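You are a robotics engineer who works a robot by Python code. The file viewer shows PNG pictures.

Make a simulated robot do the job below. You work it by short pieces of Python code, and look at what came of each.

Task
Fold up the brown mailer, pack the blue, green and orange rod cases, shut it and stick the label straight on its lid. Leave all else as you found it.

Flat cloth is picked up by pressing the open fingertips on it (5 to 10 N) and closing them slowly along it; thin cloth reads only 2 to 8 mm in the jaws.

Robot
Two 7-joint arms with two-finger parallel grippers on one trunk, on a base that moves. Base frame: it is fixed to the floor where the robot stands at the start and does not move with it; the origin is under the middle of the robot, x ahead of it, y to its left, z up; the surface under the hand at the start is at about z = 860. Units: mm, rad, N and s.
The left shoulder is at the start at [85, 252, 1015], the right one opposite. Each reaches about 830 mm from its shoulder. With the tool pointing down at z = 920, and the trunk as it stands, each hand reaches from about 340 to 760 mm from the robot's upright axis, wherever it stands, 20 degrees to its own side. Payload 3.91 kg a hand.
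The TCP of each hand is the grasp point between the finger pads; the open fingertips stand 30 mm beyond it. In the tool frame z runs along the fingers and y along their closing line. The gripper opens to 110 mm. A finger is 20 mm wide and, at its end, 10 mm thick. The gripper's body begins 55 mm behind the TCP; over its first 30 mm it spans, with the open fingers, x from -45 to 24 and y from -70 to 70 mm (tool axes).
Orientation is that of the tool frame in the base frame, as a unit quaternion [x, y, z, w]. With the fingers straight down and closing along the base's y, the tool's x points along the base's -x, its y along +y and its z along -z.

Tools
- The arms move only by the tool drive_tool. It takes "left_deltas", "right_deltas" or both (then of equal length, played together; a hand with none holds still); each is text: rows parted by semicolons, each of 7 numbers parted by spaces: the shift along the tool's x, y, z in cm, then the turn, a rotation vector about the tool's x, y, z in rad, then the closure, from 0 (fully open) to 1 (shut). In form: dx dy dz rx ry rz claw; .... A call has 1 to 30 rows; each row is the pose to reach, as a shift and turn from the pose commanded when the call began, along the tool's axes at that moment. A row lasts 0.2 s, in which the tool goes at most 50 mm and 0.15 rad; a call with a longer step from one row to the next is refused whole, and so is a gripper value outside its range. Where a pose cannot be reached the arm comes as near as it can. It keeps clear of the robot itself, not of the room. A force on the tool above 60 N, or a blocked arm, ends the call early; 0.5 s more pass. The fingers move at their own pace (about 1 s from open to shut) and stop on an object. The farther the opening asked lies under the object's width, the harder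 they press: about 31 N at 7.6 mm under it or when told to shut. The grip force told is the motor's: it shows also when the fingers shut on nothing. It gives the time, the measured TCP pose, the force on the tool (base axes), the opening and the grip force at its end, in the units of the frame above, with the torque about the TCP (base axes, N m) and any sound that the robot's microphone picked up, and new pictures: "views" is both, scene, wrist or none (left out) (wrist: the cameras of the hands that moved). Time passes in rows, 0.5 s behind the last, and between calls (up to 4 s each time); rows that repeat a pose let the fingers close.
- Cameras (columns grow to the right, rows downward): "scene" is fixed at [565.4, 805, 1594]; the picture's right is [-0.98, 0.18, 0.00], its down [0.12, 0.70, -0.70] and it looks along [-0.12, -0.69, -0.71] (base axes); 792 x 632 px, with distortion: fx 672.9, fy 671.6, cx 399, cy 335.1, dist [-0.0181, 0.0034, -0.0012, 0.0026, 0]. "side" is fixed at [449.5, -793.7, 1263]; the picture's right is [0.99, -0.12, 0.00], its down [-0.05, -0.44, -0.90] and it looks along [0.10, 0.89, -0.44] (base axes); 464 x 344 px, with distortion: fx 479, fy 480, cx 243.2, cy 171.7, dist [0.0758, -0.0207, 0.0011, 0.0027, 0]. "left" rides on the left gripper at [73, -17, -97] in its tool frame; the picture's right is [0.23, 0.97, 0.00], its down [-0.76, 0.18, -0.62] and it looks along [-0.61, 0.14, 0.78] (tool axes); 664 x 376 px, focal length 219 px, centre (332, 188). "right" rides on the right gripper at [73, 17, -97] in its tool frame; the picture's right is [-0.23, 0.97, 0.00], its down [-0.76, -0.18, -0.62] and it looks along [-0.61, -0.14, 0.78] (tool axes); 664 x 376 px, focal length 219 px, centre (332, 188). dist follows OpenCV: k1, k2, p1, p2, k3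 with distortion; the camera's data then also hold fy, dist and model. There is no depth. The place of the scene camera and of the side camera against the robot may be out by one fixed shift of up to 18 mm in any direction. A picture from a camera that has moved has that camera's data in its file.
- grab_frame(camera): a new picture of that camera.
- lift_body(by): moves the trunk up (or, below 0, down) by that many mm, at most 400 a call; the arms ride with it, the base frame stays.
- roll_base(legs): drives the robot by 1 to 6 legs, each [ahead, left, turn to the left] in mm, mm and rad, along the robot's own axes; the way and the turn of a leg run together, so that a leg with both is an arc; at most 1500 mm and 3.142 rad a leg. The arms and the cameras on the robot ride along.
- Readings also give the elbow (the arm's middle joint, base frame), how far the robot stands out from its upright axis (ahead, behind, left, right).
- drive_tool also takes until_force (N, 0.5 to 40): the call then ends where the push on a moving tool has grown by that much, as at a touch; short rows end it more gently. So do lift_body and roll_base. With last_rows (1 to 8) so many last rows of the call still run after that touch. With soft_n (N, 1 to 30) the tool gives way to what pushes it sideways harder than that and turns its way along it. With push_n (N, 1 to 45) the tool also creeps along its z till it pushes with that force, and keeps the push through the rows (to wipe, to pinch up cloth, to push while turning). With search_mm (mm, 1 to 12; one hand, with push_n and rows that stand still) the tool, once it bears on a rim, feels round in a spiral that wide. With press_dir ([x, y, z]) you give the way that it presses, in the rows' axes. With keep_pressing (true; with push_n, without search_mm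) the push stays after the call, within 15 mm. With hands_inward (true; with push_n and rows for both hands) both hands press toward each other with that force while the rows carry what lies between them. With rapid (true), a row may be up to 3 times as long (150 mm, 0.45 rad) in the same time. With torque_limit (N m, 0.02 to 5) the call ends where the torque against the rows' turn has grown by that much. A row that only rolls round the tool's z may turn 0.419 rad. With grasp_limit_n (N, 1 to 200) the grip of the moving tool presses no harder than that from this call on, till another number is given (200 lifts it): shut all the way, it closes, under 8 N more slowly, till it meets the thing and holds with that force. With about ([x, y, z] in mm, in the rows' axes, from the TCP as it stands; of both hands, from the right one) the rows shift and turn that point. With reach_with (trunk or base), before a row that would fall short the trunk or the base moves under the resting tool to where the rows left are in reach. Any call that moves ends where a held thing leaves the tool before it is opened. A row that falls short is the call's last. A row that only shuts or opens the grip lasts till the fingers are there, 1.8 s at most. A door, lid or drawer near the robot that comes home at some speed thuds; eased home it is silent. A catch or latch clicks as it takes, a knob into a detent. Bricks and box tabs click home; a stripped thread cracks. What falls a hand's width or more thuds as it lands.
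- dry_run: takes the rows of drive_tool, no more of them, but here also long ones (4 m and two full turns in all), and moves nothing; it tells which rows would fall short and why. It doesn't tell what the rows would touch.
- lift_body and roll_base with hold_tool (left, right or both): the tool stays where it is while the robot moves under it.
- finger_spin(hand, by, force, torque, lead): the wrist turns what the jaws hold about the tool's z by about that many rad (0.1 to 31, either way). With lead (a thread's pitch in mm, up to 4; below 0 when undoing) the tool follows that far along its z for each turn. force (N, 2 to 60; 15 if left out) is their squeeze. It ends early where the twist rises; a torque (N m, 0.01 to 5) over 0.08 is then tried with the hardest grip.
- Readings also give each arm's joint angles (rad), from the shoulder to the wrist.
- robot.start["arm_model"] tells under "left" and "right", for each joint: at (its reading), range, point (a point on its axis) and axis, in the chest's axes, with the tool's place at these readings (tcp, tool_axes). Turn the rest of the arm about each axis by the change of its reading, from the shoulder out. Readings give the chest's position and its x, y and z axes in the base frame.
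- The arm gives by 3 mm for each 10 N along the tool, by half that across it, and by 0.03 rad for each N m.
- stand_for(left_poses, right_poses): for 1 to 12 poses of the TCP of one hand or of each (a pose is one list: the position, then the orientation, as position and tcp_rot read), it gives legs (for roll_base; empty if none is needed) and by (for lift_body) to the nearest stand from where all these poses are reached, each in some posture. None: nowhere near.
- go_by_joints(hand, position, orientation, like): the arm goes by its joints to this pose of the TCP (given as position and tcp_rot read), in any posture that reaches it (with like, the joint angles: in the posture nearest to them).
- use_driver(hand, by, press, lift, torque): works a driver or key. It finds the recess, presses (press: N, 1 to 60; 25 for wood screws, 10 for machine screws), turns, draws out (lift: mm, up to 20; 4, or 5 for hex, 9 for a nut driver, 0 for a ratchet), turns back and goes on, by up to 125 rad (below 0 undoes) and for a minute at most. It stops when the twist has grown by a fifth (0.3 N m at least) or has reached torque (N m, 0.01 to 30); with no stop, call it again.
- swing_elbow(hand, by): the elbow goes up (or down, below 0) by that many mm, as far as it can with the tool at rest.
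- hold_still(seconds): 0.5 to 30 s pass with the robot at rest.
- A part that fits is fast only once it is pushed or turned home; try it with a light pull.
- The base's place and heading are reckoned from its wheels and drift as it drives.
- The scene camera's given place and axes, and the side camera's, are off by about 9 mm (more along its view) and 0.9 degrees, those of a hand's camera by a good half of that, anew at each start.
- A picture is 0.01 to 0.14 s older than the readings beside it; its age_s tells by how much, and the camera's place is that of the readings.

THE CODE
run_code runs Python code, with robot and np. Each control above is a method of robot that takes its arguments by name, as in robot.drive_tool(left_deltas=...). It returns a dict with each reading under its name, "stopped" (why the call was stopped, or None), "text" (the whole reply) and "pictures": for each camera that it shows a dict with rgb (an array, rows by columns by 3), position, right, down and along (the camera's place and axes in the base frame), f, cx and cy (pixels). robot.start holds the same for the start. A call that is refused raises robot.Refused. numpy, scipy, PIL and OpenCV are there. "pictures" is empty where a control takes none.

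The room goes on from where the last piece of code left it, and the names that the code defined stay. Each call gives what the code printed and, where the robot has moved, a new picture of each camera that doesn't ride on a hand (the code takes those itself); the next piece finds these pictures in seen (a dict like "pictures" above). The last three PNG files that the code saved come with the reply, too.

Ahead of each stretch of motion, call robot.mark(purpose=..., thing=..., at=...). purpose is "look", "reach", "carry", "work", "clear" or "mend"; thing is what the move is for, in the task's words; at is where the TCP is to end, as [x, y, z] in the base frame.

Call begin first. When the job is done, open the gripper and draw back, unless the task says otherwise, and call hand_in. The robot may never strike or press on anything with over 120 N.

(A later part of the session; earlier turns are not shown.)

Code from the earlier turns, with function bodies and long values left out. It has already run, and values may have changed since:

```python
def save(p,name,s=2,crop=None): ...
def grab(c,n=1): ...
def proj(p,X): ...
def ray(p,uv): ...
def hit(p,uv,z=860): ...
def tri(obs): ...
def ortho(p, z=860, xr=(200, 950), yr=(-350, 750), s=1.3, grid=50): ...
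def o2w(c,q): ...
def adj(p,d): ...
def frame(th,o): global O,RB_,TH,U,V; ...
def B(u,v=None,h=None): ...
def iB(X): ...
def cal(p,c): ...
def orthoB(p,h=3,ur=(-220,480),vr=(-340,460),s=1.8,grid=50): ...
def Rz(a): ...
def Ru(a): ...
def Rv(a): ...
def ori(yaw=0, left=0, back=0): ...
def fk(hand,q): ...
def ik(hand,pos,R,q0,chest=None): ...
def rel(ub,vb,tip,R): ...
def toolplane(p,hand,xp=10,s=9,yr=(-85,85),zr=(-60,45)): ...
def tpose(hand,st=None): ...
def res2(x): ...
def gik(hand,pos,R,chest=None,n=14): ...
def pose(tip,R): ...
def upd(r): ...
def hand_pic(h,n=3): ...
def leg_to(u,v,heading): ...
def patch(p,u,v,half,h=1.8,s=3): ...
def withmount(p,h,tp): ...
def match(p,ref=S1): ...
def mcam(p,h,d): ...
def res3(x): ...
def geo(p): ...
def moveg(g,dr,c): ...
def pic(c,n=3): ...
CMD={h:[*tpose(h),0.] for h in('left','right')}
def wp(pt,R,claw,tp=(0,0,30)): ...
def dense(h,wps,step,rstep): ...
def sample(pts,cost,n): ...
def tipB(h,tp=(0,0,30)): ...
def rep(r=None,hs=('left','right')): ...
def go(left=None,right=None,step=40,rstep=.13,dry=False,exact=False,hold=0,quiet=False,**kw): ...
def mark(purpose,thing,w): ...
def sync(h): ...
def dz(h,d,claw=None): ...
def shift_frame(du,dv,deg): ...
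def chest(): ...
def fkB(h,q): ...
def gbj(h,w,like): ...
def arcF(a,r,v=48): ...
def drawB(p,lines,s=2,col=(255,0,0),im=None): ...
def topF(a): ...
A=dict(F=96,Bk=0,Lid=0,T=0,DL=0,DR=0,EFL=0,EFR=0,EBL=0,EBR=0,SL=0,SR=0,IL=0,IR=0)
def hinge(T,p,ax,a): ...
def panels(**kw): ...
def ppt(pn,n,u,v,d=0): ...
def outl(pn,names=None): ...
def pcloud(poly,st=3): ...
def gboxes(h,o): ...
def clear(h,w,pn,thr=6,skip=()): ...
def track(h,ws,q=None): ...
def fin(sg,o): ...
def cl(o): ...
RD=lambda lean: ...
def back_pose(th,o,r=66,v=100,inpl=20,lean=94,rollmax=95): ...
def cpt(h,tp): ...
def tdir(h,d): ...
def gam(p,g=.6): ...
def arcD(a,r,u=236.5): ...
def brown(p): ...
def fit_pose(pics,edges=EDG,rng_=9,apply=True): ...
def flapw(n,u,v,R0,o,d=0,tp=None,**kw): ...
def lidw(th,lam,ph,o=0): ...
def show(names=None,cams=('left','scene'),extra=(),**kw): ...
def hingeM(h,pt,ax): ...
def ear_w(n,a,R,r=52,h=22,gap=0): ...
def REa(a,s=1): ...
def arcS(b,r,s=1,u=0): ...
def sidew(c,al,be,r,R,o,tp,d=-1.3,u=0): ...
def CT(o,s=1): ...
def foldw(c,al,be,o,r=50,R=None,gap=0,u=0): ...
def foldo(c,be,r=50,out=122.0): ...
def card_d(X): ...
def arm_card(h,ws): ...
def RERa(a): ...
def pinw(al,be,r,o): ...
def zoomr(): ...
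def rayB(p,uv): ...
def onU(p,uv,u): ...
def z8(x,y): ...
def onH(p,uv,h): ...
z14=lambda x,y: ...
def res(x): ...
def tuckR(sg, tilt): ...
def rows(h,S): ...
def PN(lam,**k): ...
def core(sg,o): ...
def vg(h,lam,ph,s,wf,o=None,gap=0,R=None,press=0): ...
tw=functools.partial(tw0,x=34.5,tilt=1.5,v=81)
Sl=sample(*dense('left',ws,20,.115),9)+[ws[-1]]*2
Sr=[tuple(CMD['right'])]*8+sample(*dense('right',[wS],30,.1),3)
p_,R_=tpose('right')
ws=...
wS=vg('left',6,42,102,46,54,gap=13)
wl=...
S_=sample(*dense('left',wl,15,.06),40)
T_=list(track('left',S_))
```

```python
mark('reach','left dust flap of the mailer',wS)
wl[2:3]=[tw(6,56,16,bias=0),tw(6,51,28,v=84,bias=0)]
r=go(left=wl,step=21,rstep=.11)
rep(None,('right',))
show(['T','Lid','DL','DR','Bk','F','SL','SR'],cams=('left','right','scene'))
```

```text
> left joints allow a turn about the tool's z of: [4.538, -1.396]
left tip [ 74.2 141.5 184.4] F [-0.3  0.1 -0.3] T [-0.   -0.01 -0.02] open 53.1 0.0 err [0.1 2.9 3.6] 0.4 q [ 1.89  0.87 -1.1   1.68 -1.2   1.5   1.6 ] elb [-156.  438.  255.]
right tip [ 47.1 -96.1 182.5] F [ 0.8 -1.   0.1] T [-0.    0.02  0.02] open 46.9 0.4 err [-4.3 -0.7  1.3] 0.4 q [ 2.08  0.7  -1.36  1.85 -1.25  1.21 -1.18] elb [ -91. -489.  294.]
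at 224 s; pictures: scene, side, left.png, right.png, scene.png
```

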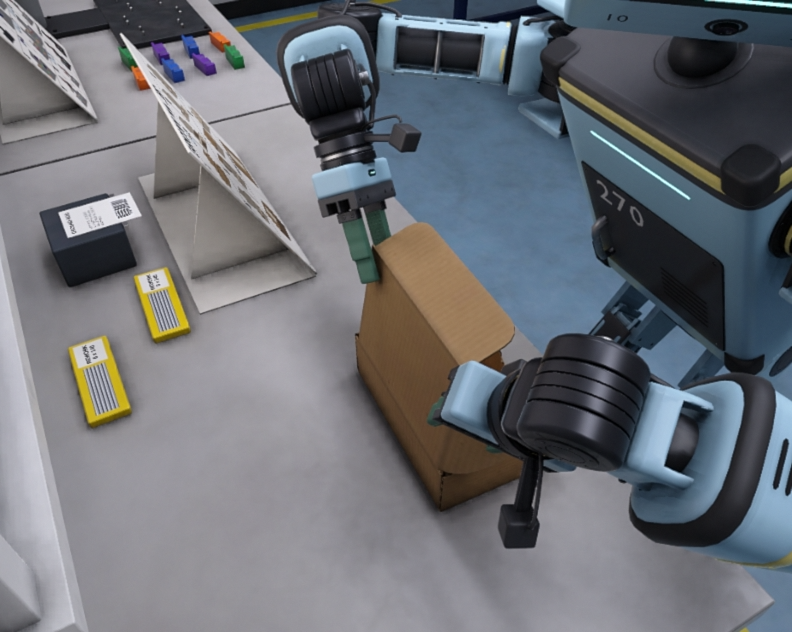

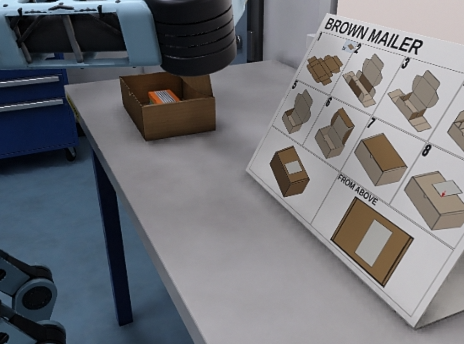

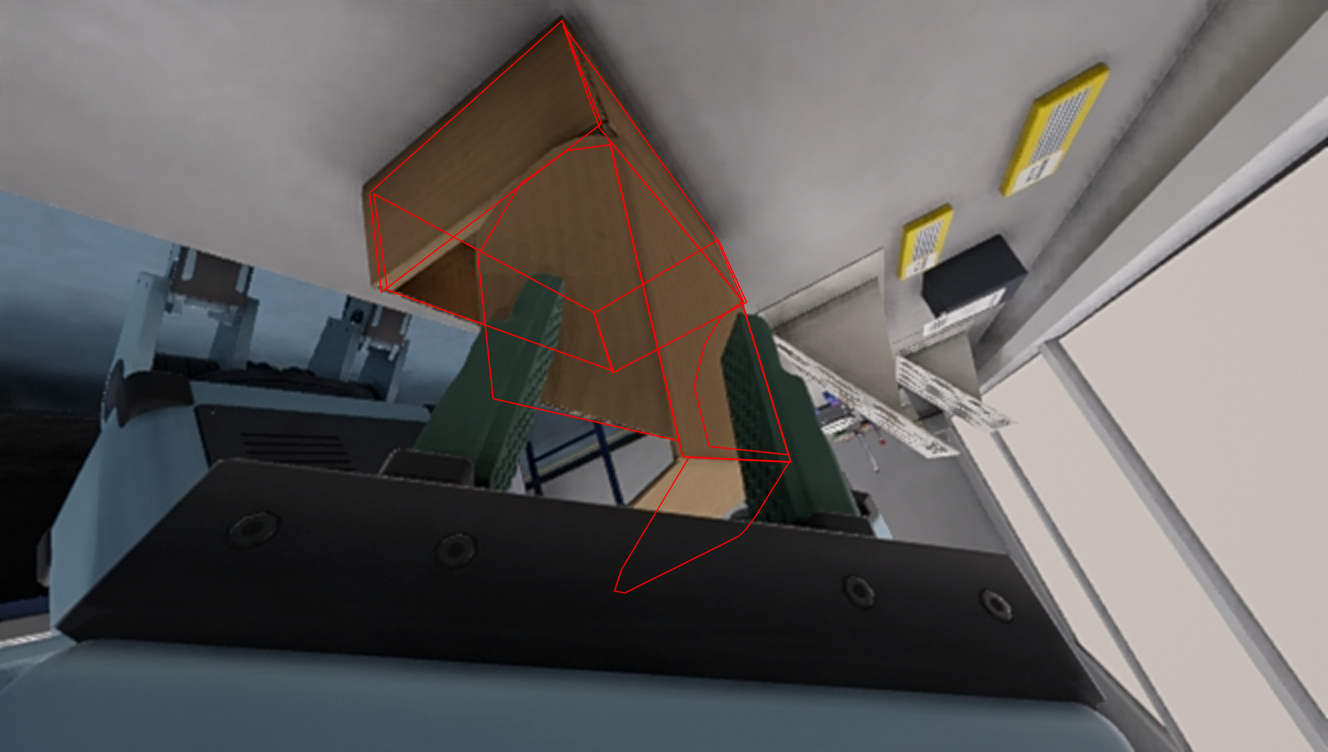

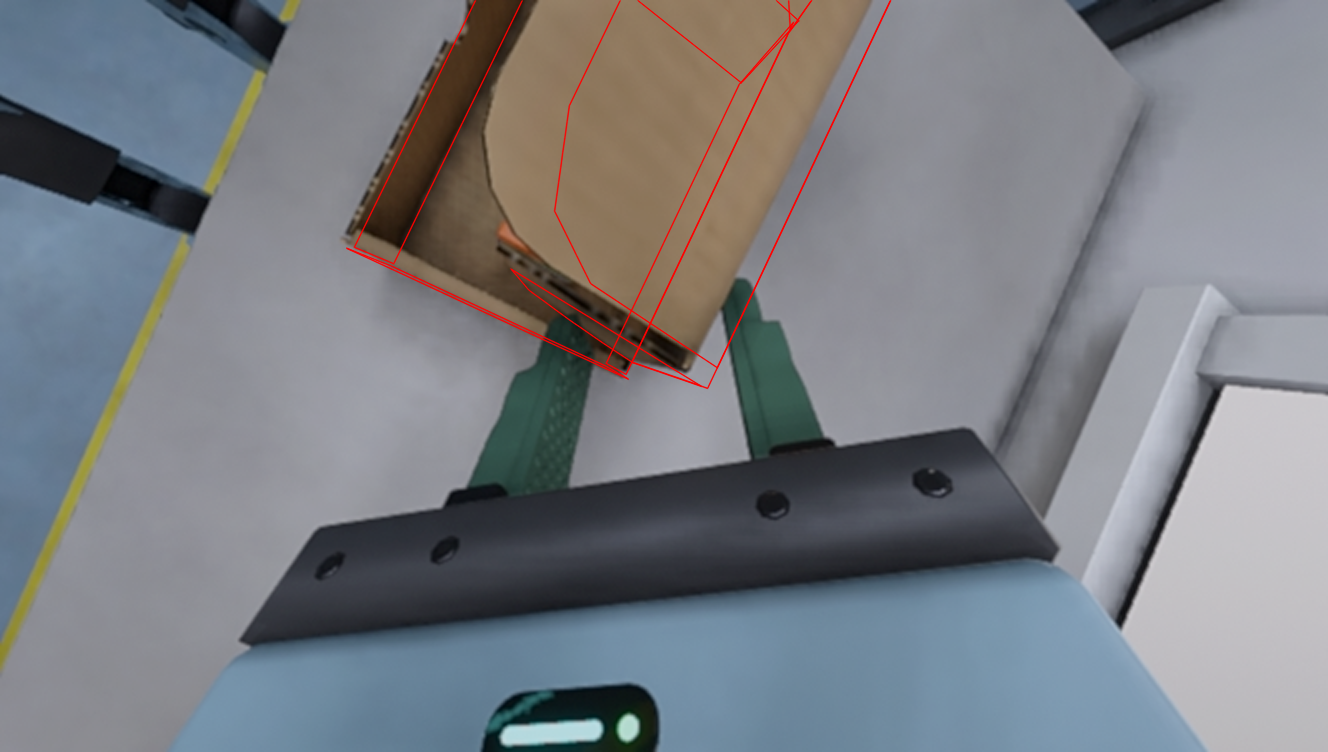

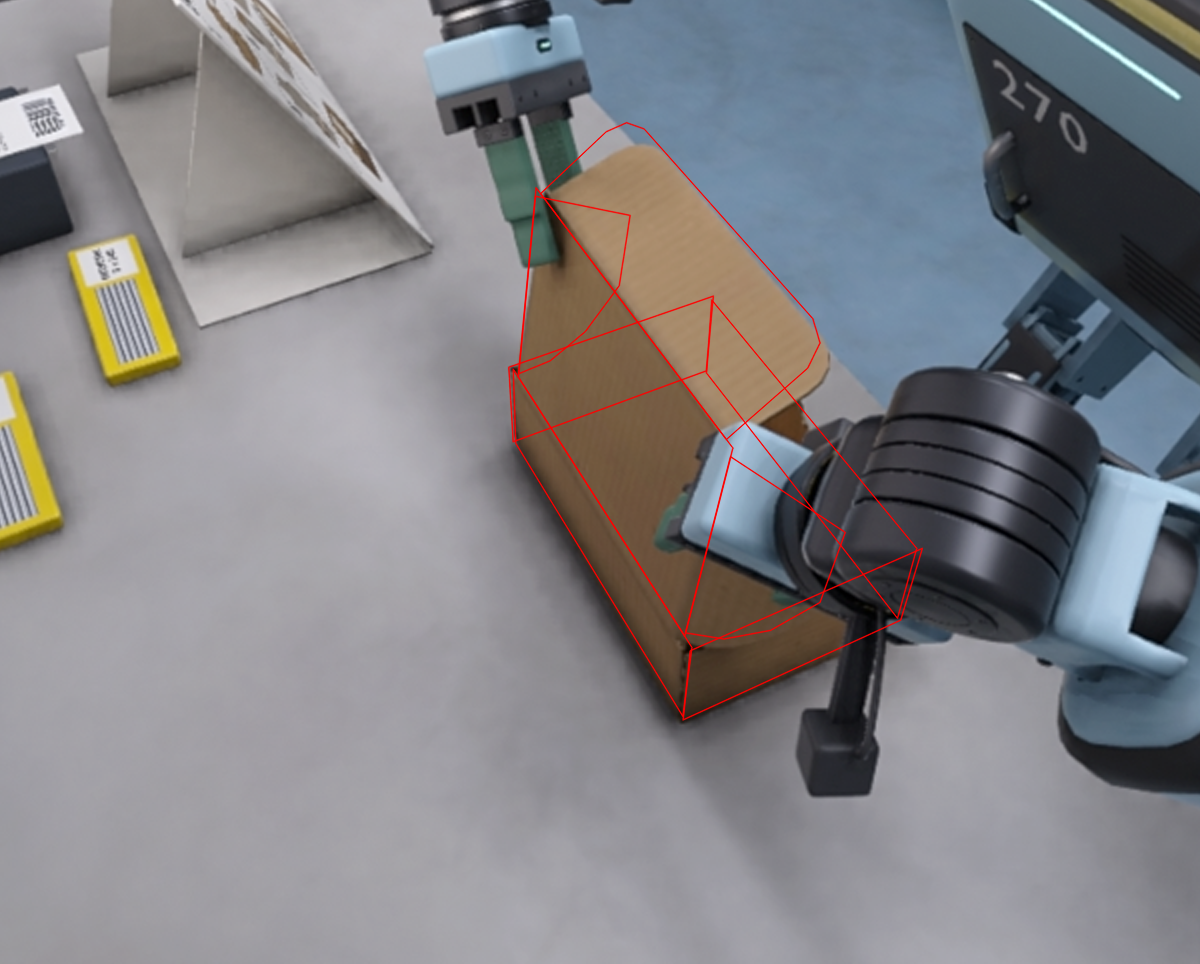

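```python
shift_frame(-1,2.7,-0.3);A.update(T=65,Lid=7)
def off(w,d):return (w[0]+RB_@np.array(d,float),w[1],w[2])
OL=np.array([0,-2.5,-2.5]);OR_=np.array([3,0,-1])
wl=[off(vg('left',8,ph,s_,wf,o),OL) for ph,s_,wf,o in((45,102,45,53),(62,104,42,52),(80,105,39,50))]+[off(vg('left',8,99,106,36),OL)]
mark('work','left dust flap of the mailer',wl[-1])
r=go(left=wl,step=11)
seq=[(13,99,103),(20,99,100),(27,99,98),(34,98,96)]
wl=[off(vg('left',l,ph,s_,36),OL) for l,ph,s_ in seq];wr=[off(vg('right',l,ph,s_,36),OR_) for l,ph,s_ in seq]
mark('work','lid of the mailer',wl[-1])
r=go(left=wl,right=wr,step=9)
show(['T','Lid','DL','DR','Bk','F','SL','SR'],cams=('left','right','scene'),Lid=33,DL=98,DR=98)
```

```text
> left joints allow a turn about the tool's z of: [4.712, -1.222]
left tip [ 46.8  95.4 179.9] F [0.6 2.9 0.2] T [-0.    0.02 -0.03] open 47.4 1.4 err [-0.6  3.3  3.1] 0.3 q [ 1.89  0.85 -1.13  1.82 -1.22  1.42  1.74] elb [-154.  432.  256.]
  > left joints allow a turn about the tool's z of: [4.712, -1.222]
  > right joints allow a turn about the tool's z of: [5.061, -1.92]
left tip [ 12.1  95.4 138.1] F [0.7 2.  2.6] T [-0.01 -0.03 -0.03] open 43.7 2.0 err [-0.8  1.6  2.8] 0.3 q [ 1.8   0.94 -1.15  1.98 -1.27  1.33  1.77] elb [-179.  455.  238.]
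right tip [ 13.9 -94.7 137.5] F [-1.7 -1.7  0.4] T [-0.07  0.05  0.02] open 43.9 1.1 err [-2.   1.4  0.6] 0.4 q [ 2.    0.74 -1.41  2.01 -1.36  1.12 -1.09] elb [ -98. -504.  273.]
at 228 s; pictures: scene, side, left.png, right.png, scene.png
```

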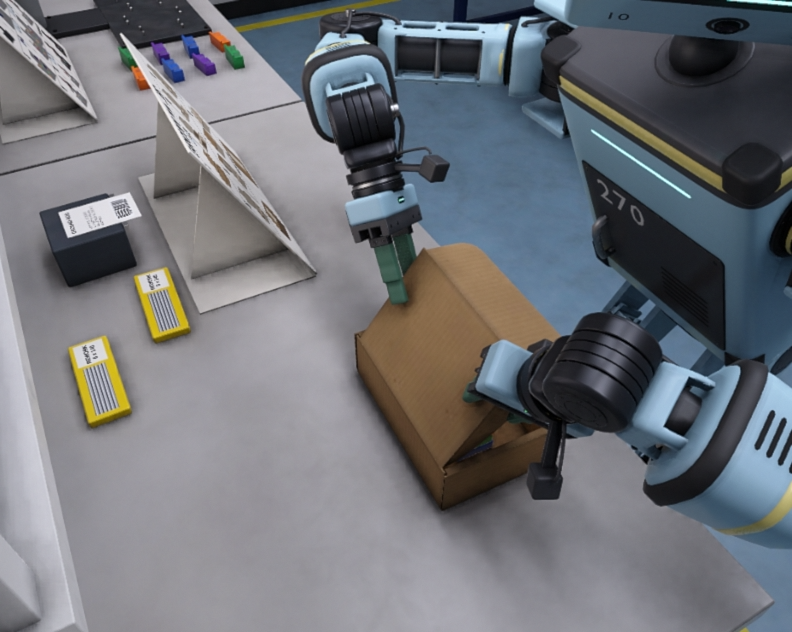

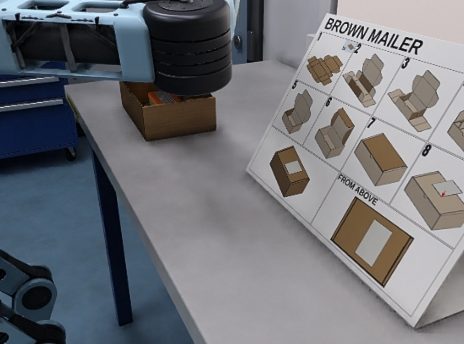

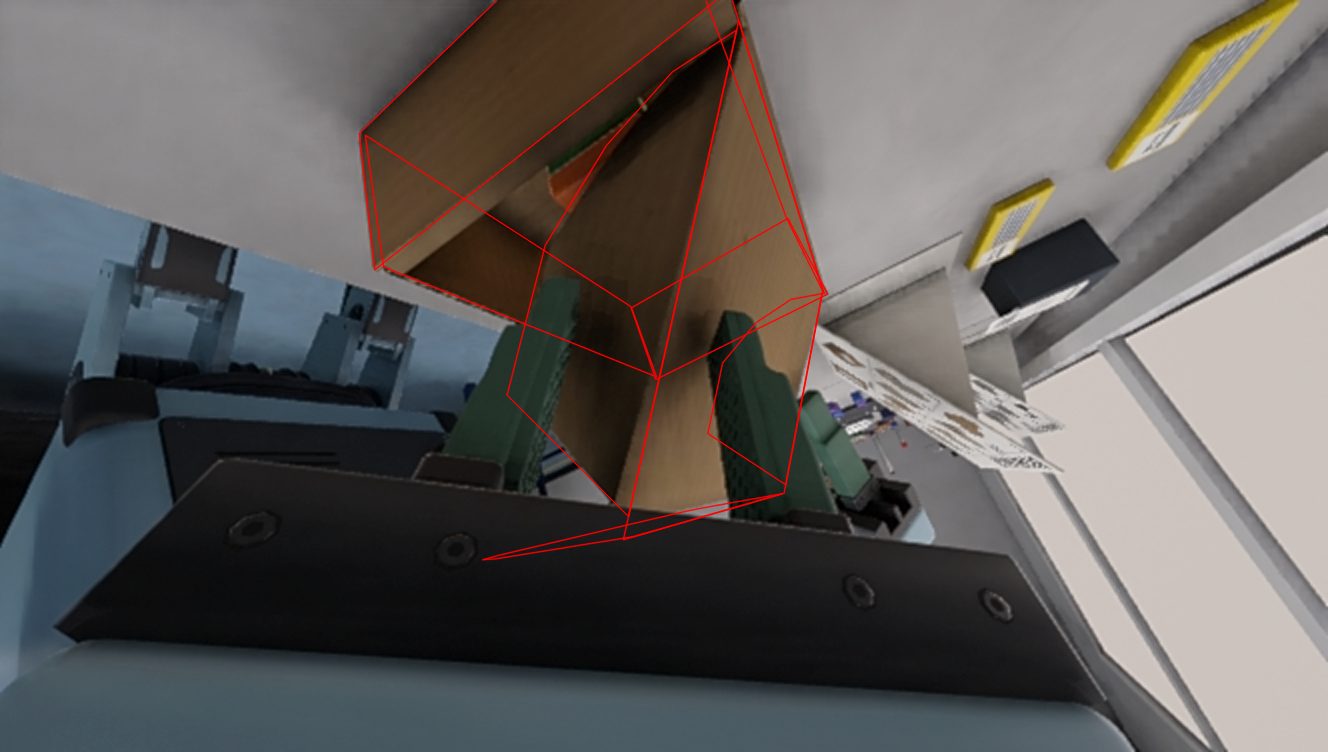

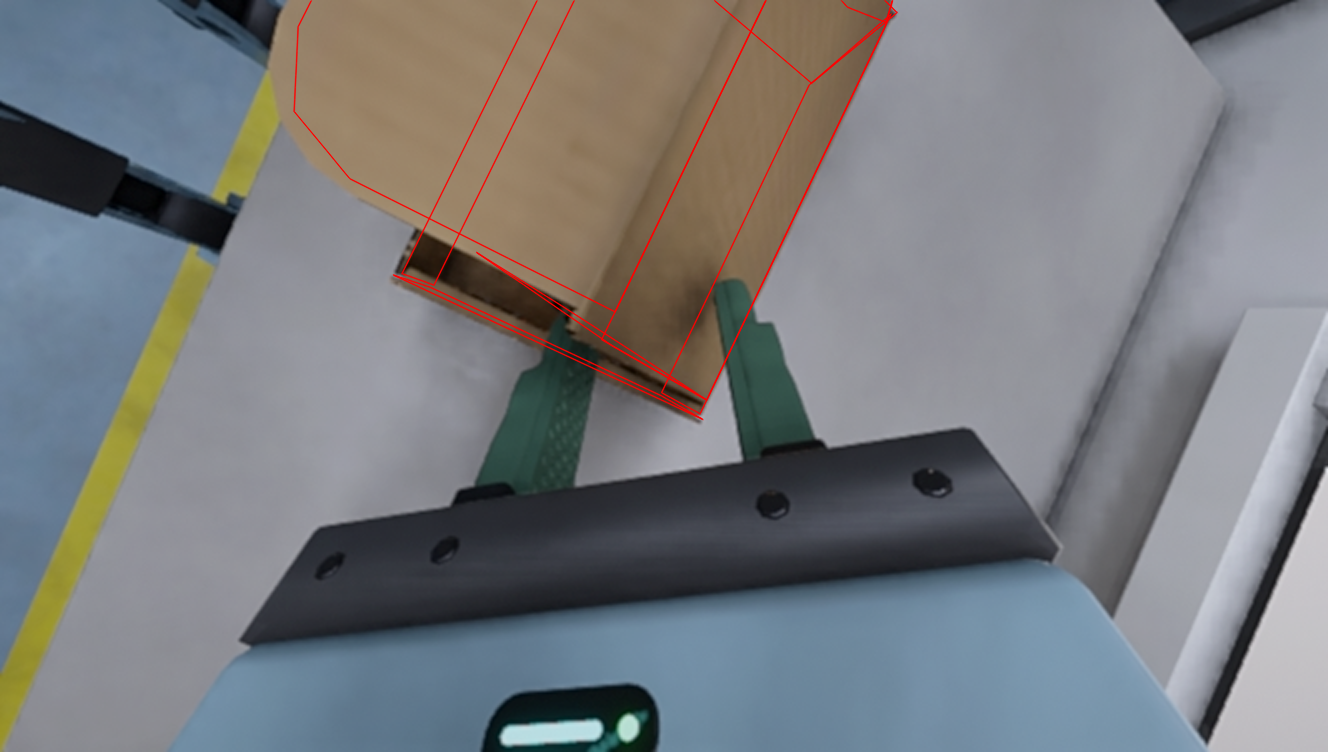

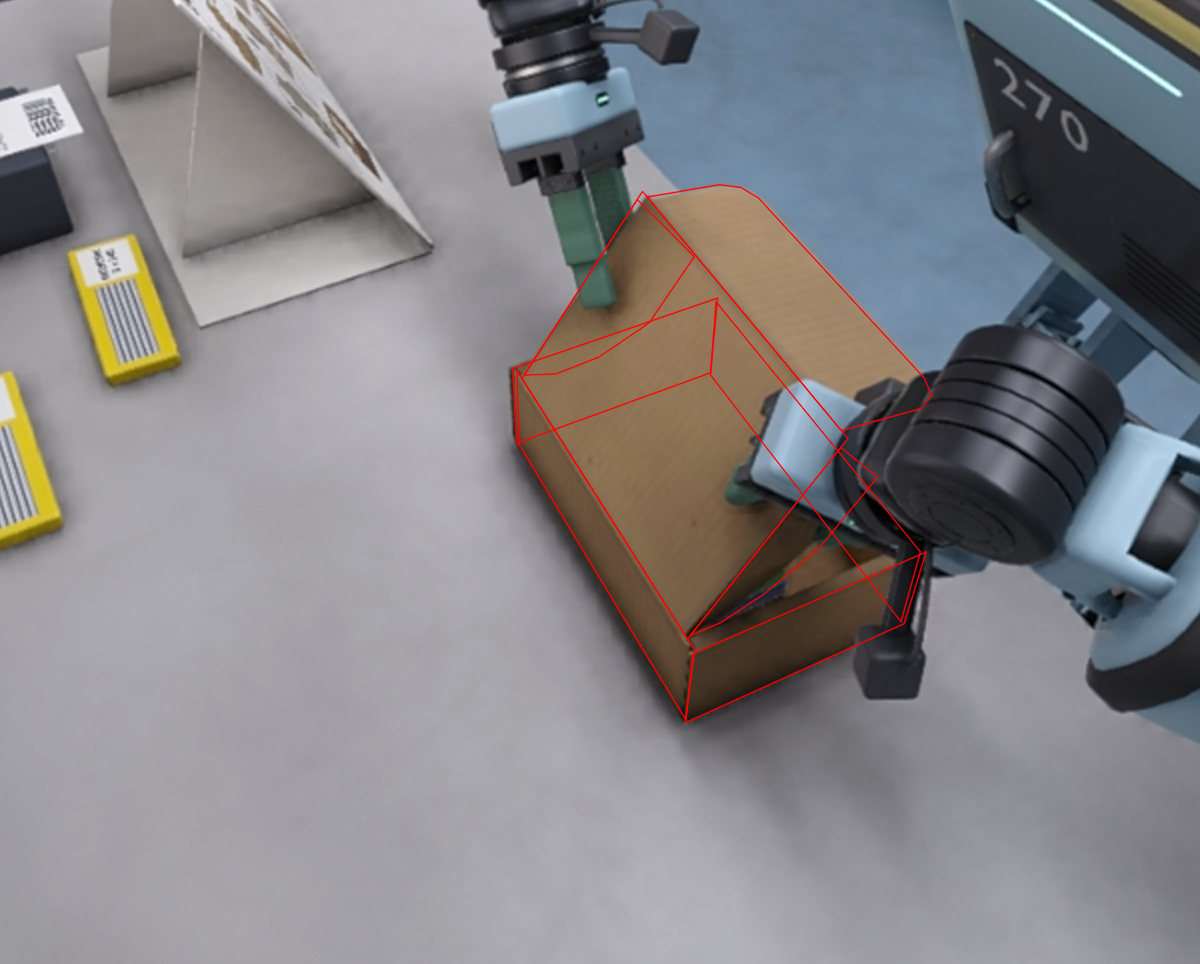

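```python
seq=[(40,97,95),(46,96,95),(51,95,95)]
wl=[off(vg('left',l,ph,s_,36),OL) for l,ph,s_ in seq];wr=[off(vg('right',l,ph,s_,36),OR_+[-1,-1,0]) for l,ph,s_ in seq]
r=go(left=wl,right=wr,step=9)
A.update(Lid=52,DL=94,DR=94)
show(['T','Lid','DL','DR','Bk','F','SL','SR'],cams=('left','right','scene'))
```

```text
> left joints allow a turn about the tool's z of: [4.712, -1.222]
  > right joints allow a turn about the tool's z of: [4.887, -1.92]
left tip [  1.3  95.2 111.4] F [1.1 1.2 0.8] T [-0.04 -0.08  0.03] open 46.5 1.4 err [-0.1  0.5  3.1] 0.4 q [ 1.74  0.97 -1.17  2.04 -1.32  1.27  1.76] elb [-188.  458.  230.]
right tip [  1.7 -98.4 110.3] F [ 1.4 -1.5 -0.6] T [-0.07 -0.03  0.02] open 47.0 0.4 err [-1.7 -0.3  0.5] 0.1 q [ 1.96  0.78 -1.45  2.06 -1.42  1.06 -1.07] elb [-102. -514.  264.]
at 230 s; pictures: scene, side, left.png, right.png, scene.png
```

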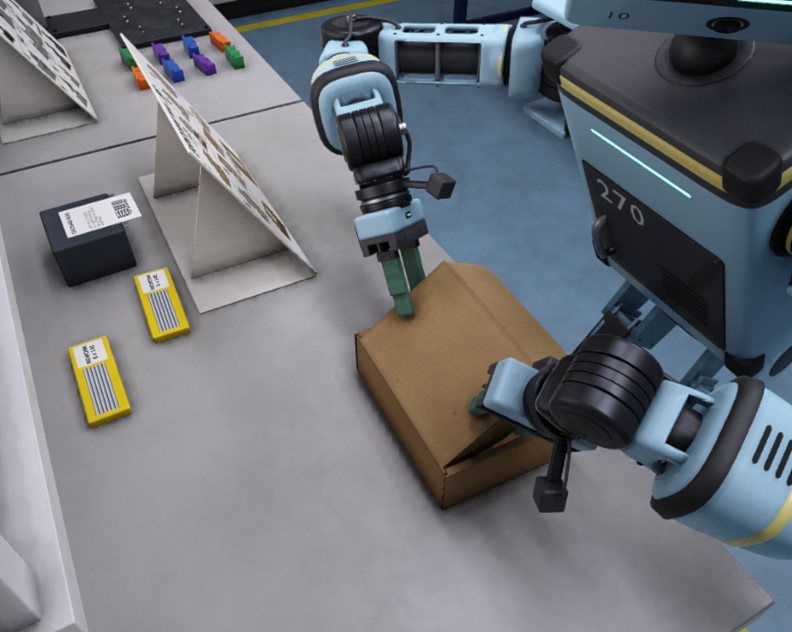

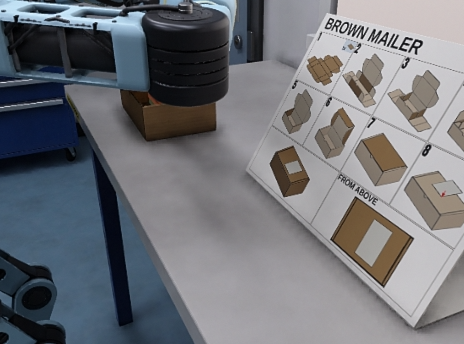

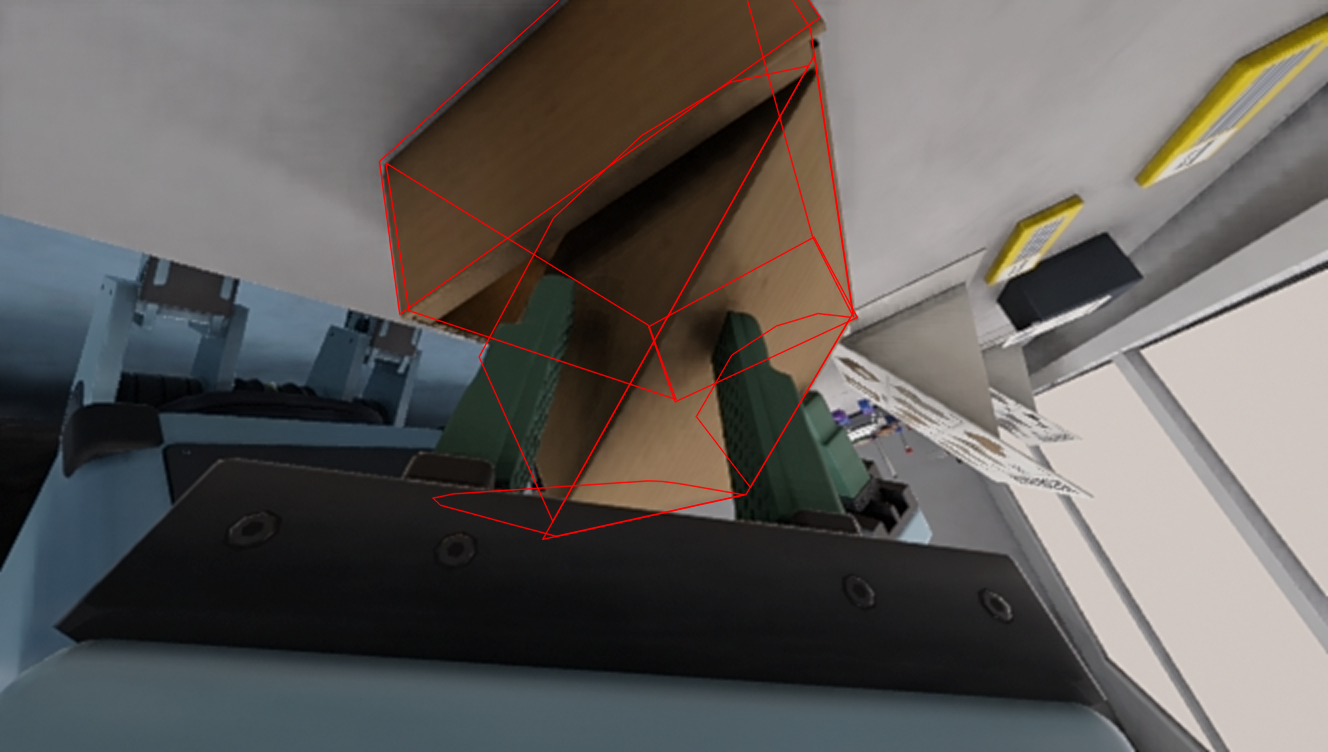

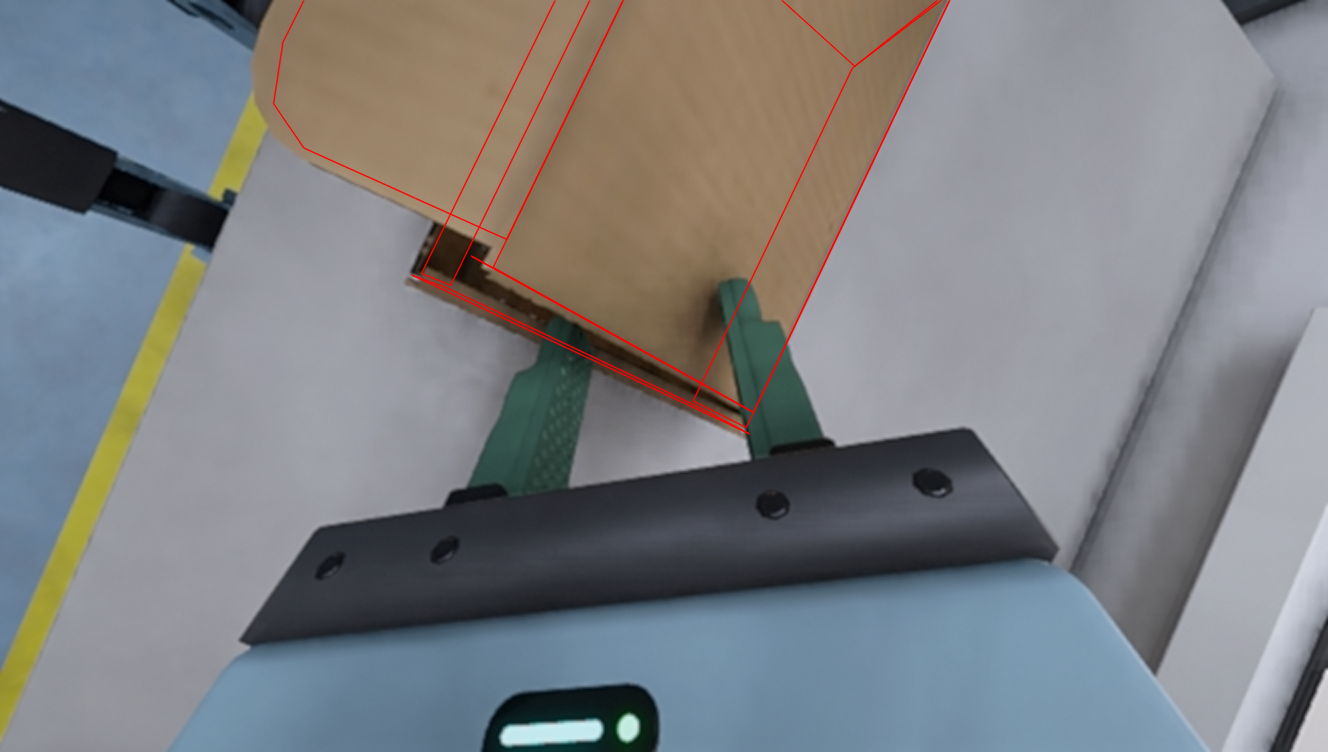

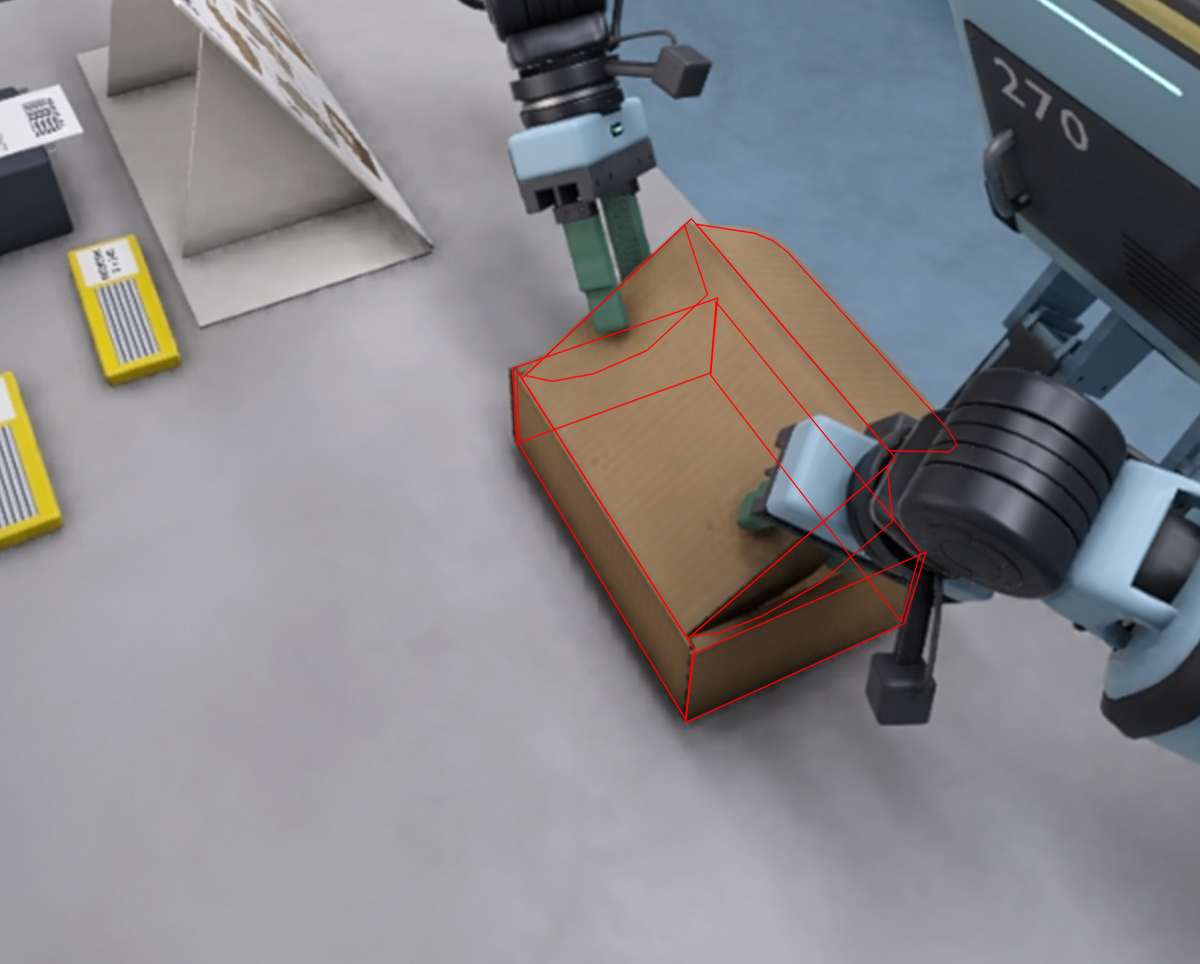

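```python
def fv(lam,tau,x,beta=20,o=None,gap=0,back=0,v=-22):
    R=ori(-90,0,beta);pn=PN(lam,T=tau);nf=-pn['T'][0][:3,2];b=-pn['Lid'][0][:3,2]
    C=ppt(pn,'T',299+x,v,-1.25);L0=ppt(pn,'Lid',200,0,-1.25)
    def pose(o):
        K=core(-1,o)@R.T;k=K[np.argmin(K@nf)].copy();k[1]=0;p=C+nf*(4.5+gap)-k
        Kb=core(1,o)@R.T+p;kb=Kb[np.argmin(Kb@b)];return p,(kb-L0)@b-4.5,kb
    if o is None:
        d1,d2=pose(40)[1],pose(60)[1];o=40+20*(back-d1)/(d2-d1)
    p,d,kb=pose(o);fv.info=(round(float(o),1),round(float(d),1),kb.round())
    return (B(p),RB_@R,cl(o))
ws=[]
for lam,tau,x,o,gap,back in((53.5,63,58,80,22,0),(53.5,63,58,80,2,0),(53.5,78,57,78,0,0),(53.5,92,56,None,0,7),(53.5,104,55,None,0,3),(54,112,54,None,0,0),(59,112,53,None,0,0),(64,112,49,None,0,0),(68,110,45,None,0,0)):
    w=fv(lam,tau,x,20,o,gap,back);ws.append(w);print(lam,tau,fv.info,iB(w[0]).round(),clear('right',w,PN(lam,T=tau),thr=7))
w_out=off(tuple(CMD['right']),(4,-18,16))
w_mid=wp((-35,-110,190),ori(-68,-17,10),cl(70))
pre=[w_out,w_mid,ws[0]]
S_=sample(*dense('right',pre,15,.06),24)
print([(i,c) for i,c in enumerate(clear('right',w,PN(53.5,T=63),thr=7) for w in S_) if c])
def hand_gap(wa,wb,ha='left',hb='right'):
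    def pts(h,w):
        o=110*(1-w[2]);X=[]
        for k,b in gboxes(h,o).items():
            g=np.stack(np.meshgrid(*[np.linspace(*bb,5) for bb in b]),-1).reshape(-1,3);X.append(g@w[1].T+w[0])
        return np.vstack(X)
    from scipy.spatial import cKDTree
    return round(cKDTree(pts(ha,wa)).query(pts(hb,wb))[0].min())
print([hand_gap(CMD['left'],w) for w in ws]);print(list(track('right',pre+ws))[-1])
go(right=pre+ws[1:],dry=True);
```

```text
53.5 63 (80.0, 29.4, array([-27., -27., 193.])) [-77. -22. 201.] []
53.5 63 (80.0, 20.3, array([-18., -27., 175.])) [-68. -22. 183.] [('f-', 'T', 3)]
53.5 78 (78.0, 12.2, array([-11., -27., 160.])) [-60. -22. 169.] [('f-', 'T', 0)]
53.5 92 (73.6, 7.0, array([ -5., -27., 149.])) [-52. -22. 158.] [('f+', 'Lid', 7), ('f-', 'T', 0)]
53.5 104 (67.2, 3.0, array([ -1., -27., 141.])) [-45. -22. 152.] [('f+', 'Lid', 3), ('f-', 'T', 0)]
54 112 (60.9, -0.0, array([  0., -27., 135.])) [-41. -22. 147.] [('f+', 'Lid', 0), ('f-', 'T', 0)]
59 112 (64.4, 0.0, array([  1., -27., 125.])) [-42. -22. 136.] [('f+', 'Lid', 0), ('f-', 'T', 0)]
64 112 (65.1, -0.0, array([  0., -27., 117.])) [-43. -22. 128.] [('f+', 'Lid', 1), ('f-', 'T', 0)]
68 110 (65.7, -0.0, array([ -1., -27., 111.])) [-45. -22. 122.] [('f+', 'Lid', 0), ('f-', 'F', 5), ('f-', 'T', 0)]
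[(0, [('f-', 'DR', 6)])]
[94, 81, 69, 60, 53, 48, 44, 43, 44]
(array([ 2.16,  0.15, -1.61,  2.04, -1.8 ,  1.61,  0.35]), np.float64(0.0), array([ -36., -321.,  321.]))
11 rows every row is in reach
at 230 s; pictures: scene, side
```

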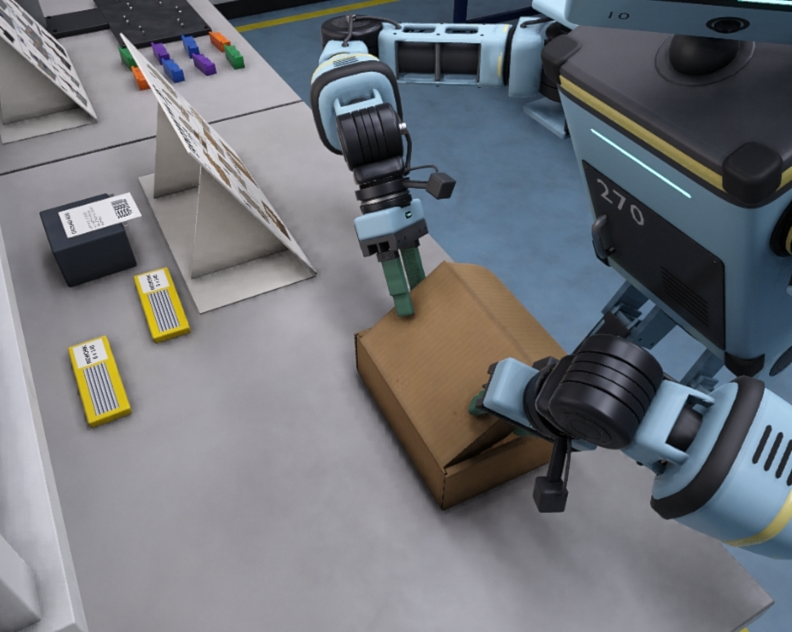

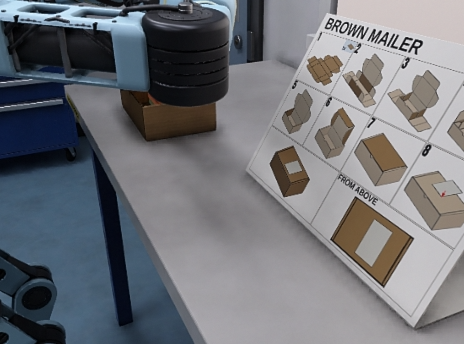

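```python
mark('reach','tuck flap of the mailer',ws[0])
pre=[off(w,(2,0,-1)) for w in pre]
r=go(right=pre,step=26)
rep(None,('left',))
A.update(Lid=52.5,T=63,DR=88)
show(['T','Lid','DL','DR','Bk','F','SL','SR'],cams=('right','scene','side'))
```

```text
> right joints allow a turn about the tool's z of: [2.618, -3.316]
right tip [-66.9 -23.2 175.4] F [ 0.  -0.2  0.8] T [0.01 0.04 0.01] open 80.1 0.1 err [-2.2 -1.4  3.3] 0.5 q [ 2.46  0.15 -1.57  2.08 -1.5   1.55  0.39] elb [ -64. -322.  414.]
left tip [  1.3  95.4 111.4] F [1.5 1.4 1.1] T [ 0.02 -0.05  0.06] open 46.5 1.4 err [-0.1  0.7  3.1] 0.4 q [ 1.74  0.97 -1.16  2.04 -1.31  1.28  1.77] elb [-187.  456.  225.]
at 233 s; pictures: scene, side, right.png, scene.png, side.png
```

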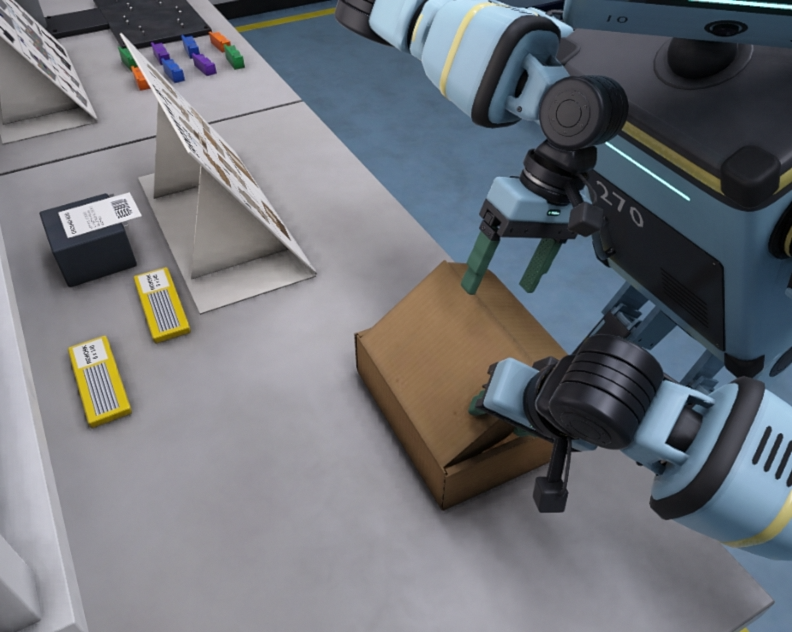

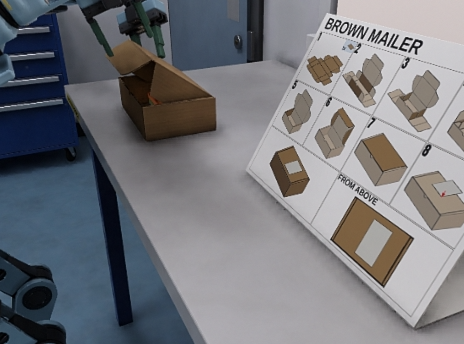

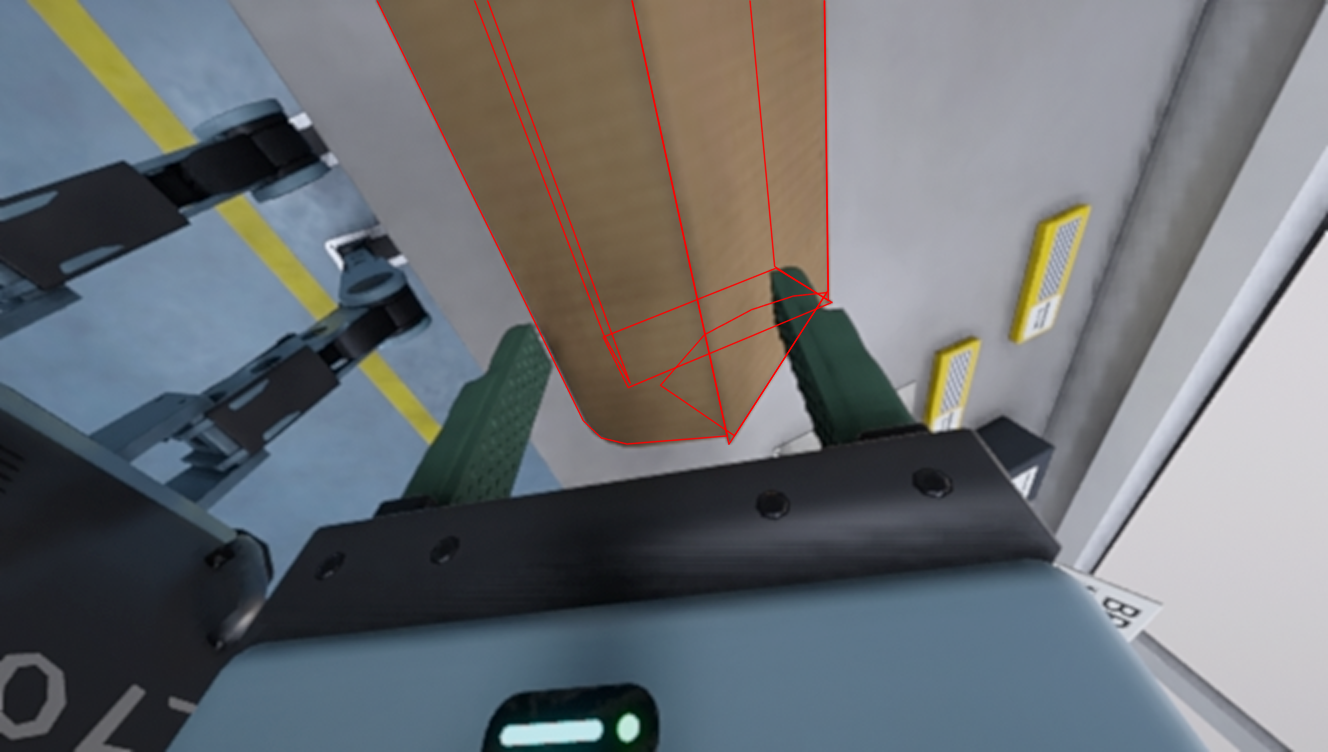

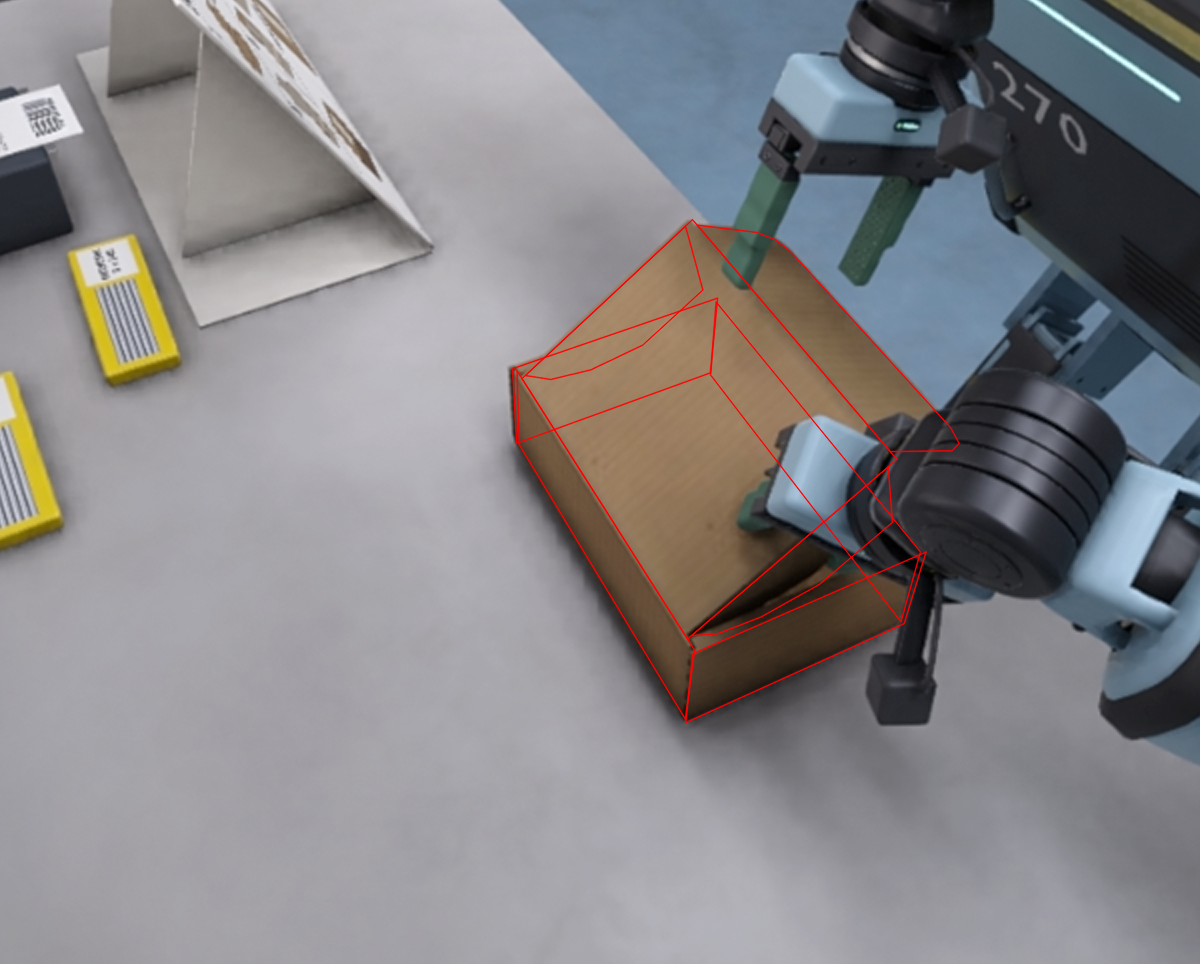

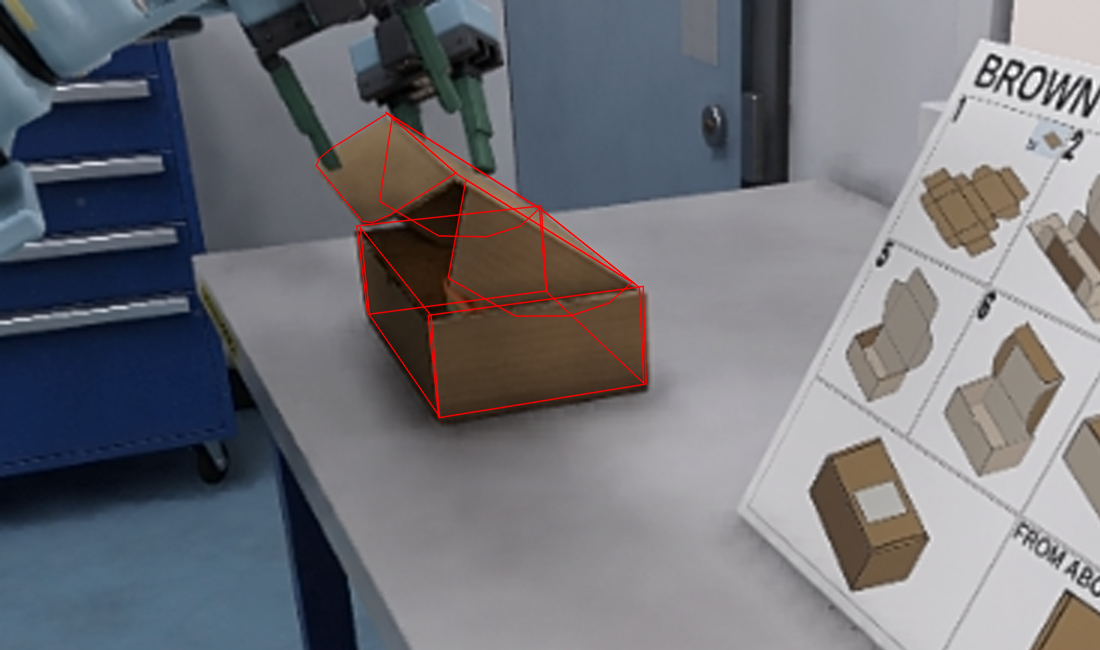

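```python
OR_=np.array([1.5,0,-1.5])
wr=[off(fv(lam,tau,x,20,o,gap,back),OR_) for lam,tau,x,o,gap,back in((53.5,63,56,80,2,0),(53.5,78,55,78,0,0),(53.5,92,55,None,0,7),(53.5,104,54,None,0,3),(54.5,112,53,None,0,0))]
mark('work','tuck flap of the mailer',wr[-1])
r=go(right=wr,step=9)
rep(None,('left',))
show(['T','Lid','DR','Bk','F','SR'],cams=('right','side'),Lid=53.5,T=112)
```

```text
> right joints allow a turn about the tool's z of: [2.618, -3.316]
right tip [-31.5 -20.2 119.5] F [-1.5  0.5  3. ] T [-0.07 -0.01  0.05] open 60.3 2.0 err [-1.6  1.7  2.5] 0.3 q [ 2.35  0.15 -1.7   2.02 -1.65  1.47  0.33] elb [ -49. -322.  381.]
left tip [  0.5  96.4 108.7] F [ 0.8  1.3 -0.4] T [ 0.04 -0.02 -0.01] open 46.1 0.4 err [-0.9  1.7  0.4] 0.4 q [ 1.74  0.96 -1.17  2.04 -1.32  1.27  1.77] elb [-186.  456.  227.]
at 235 s; pictures: scene, side, right.png, side.png
```

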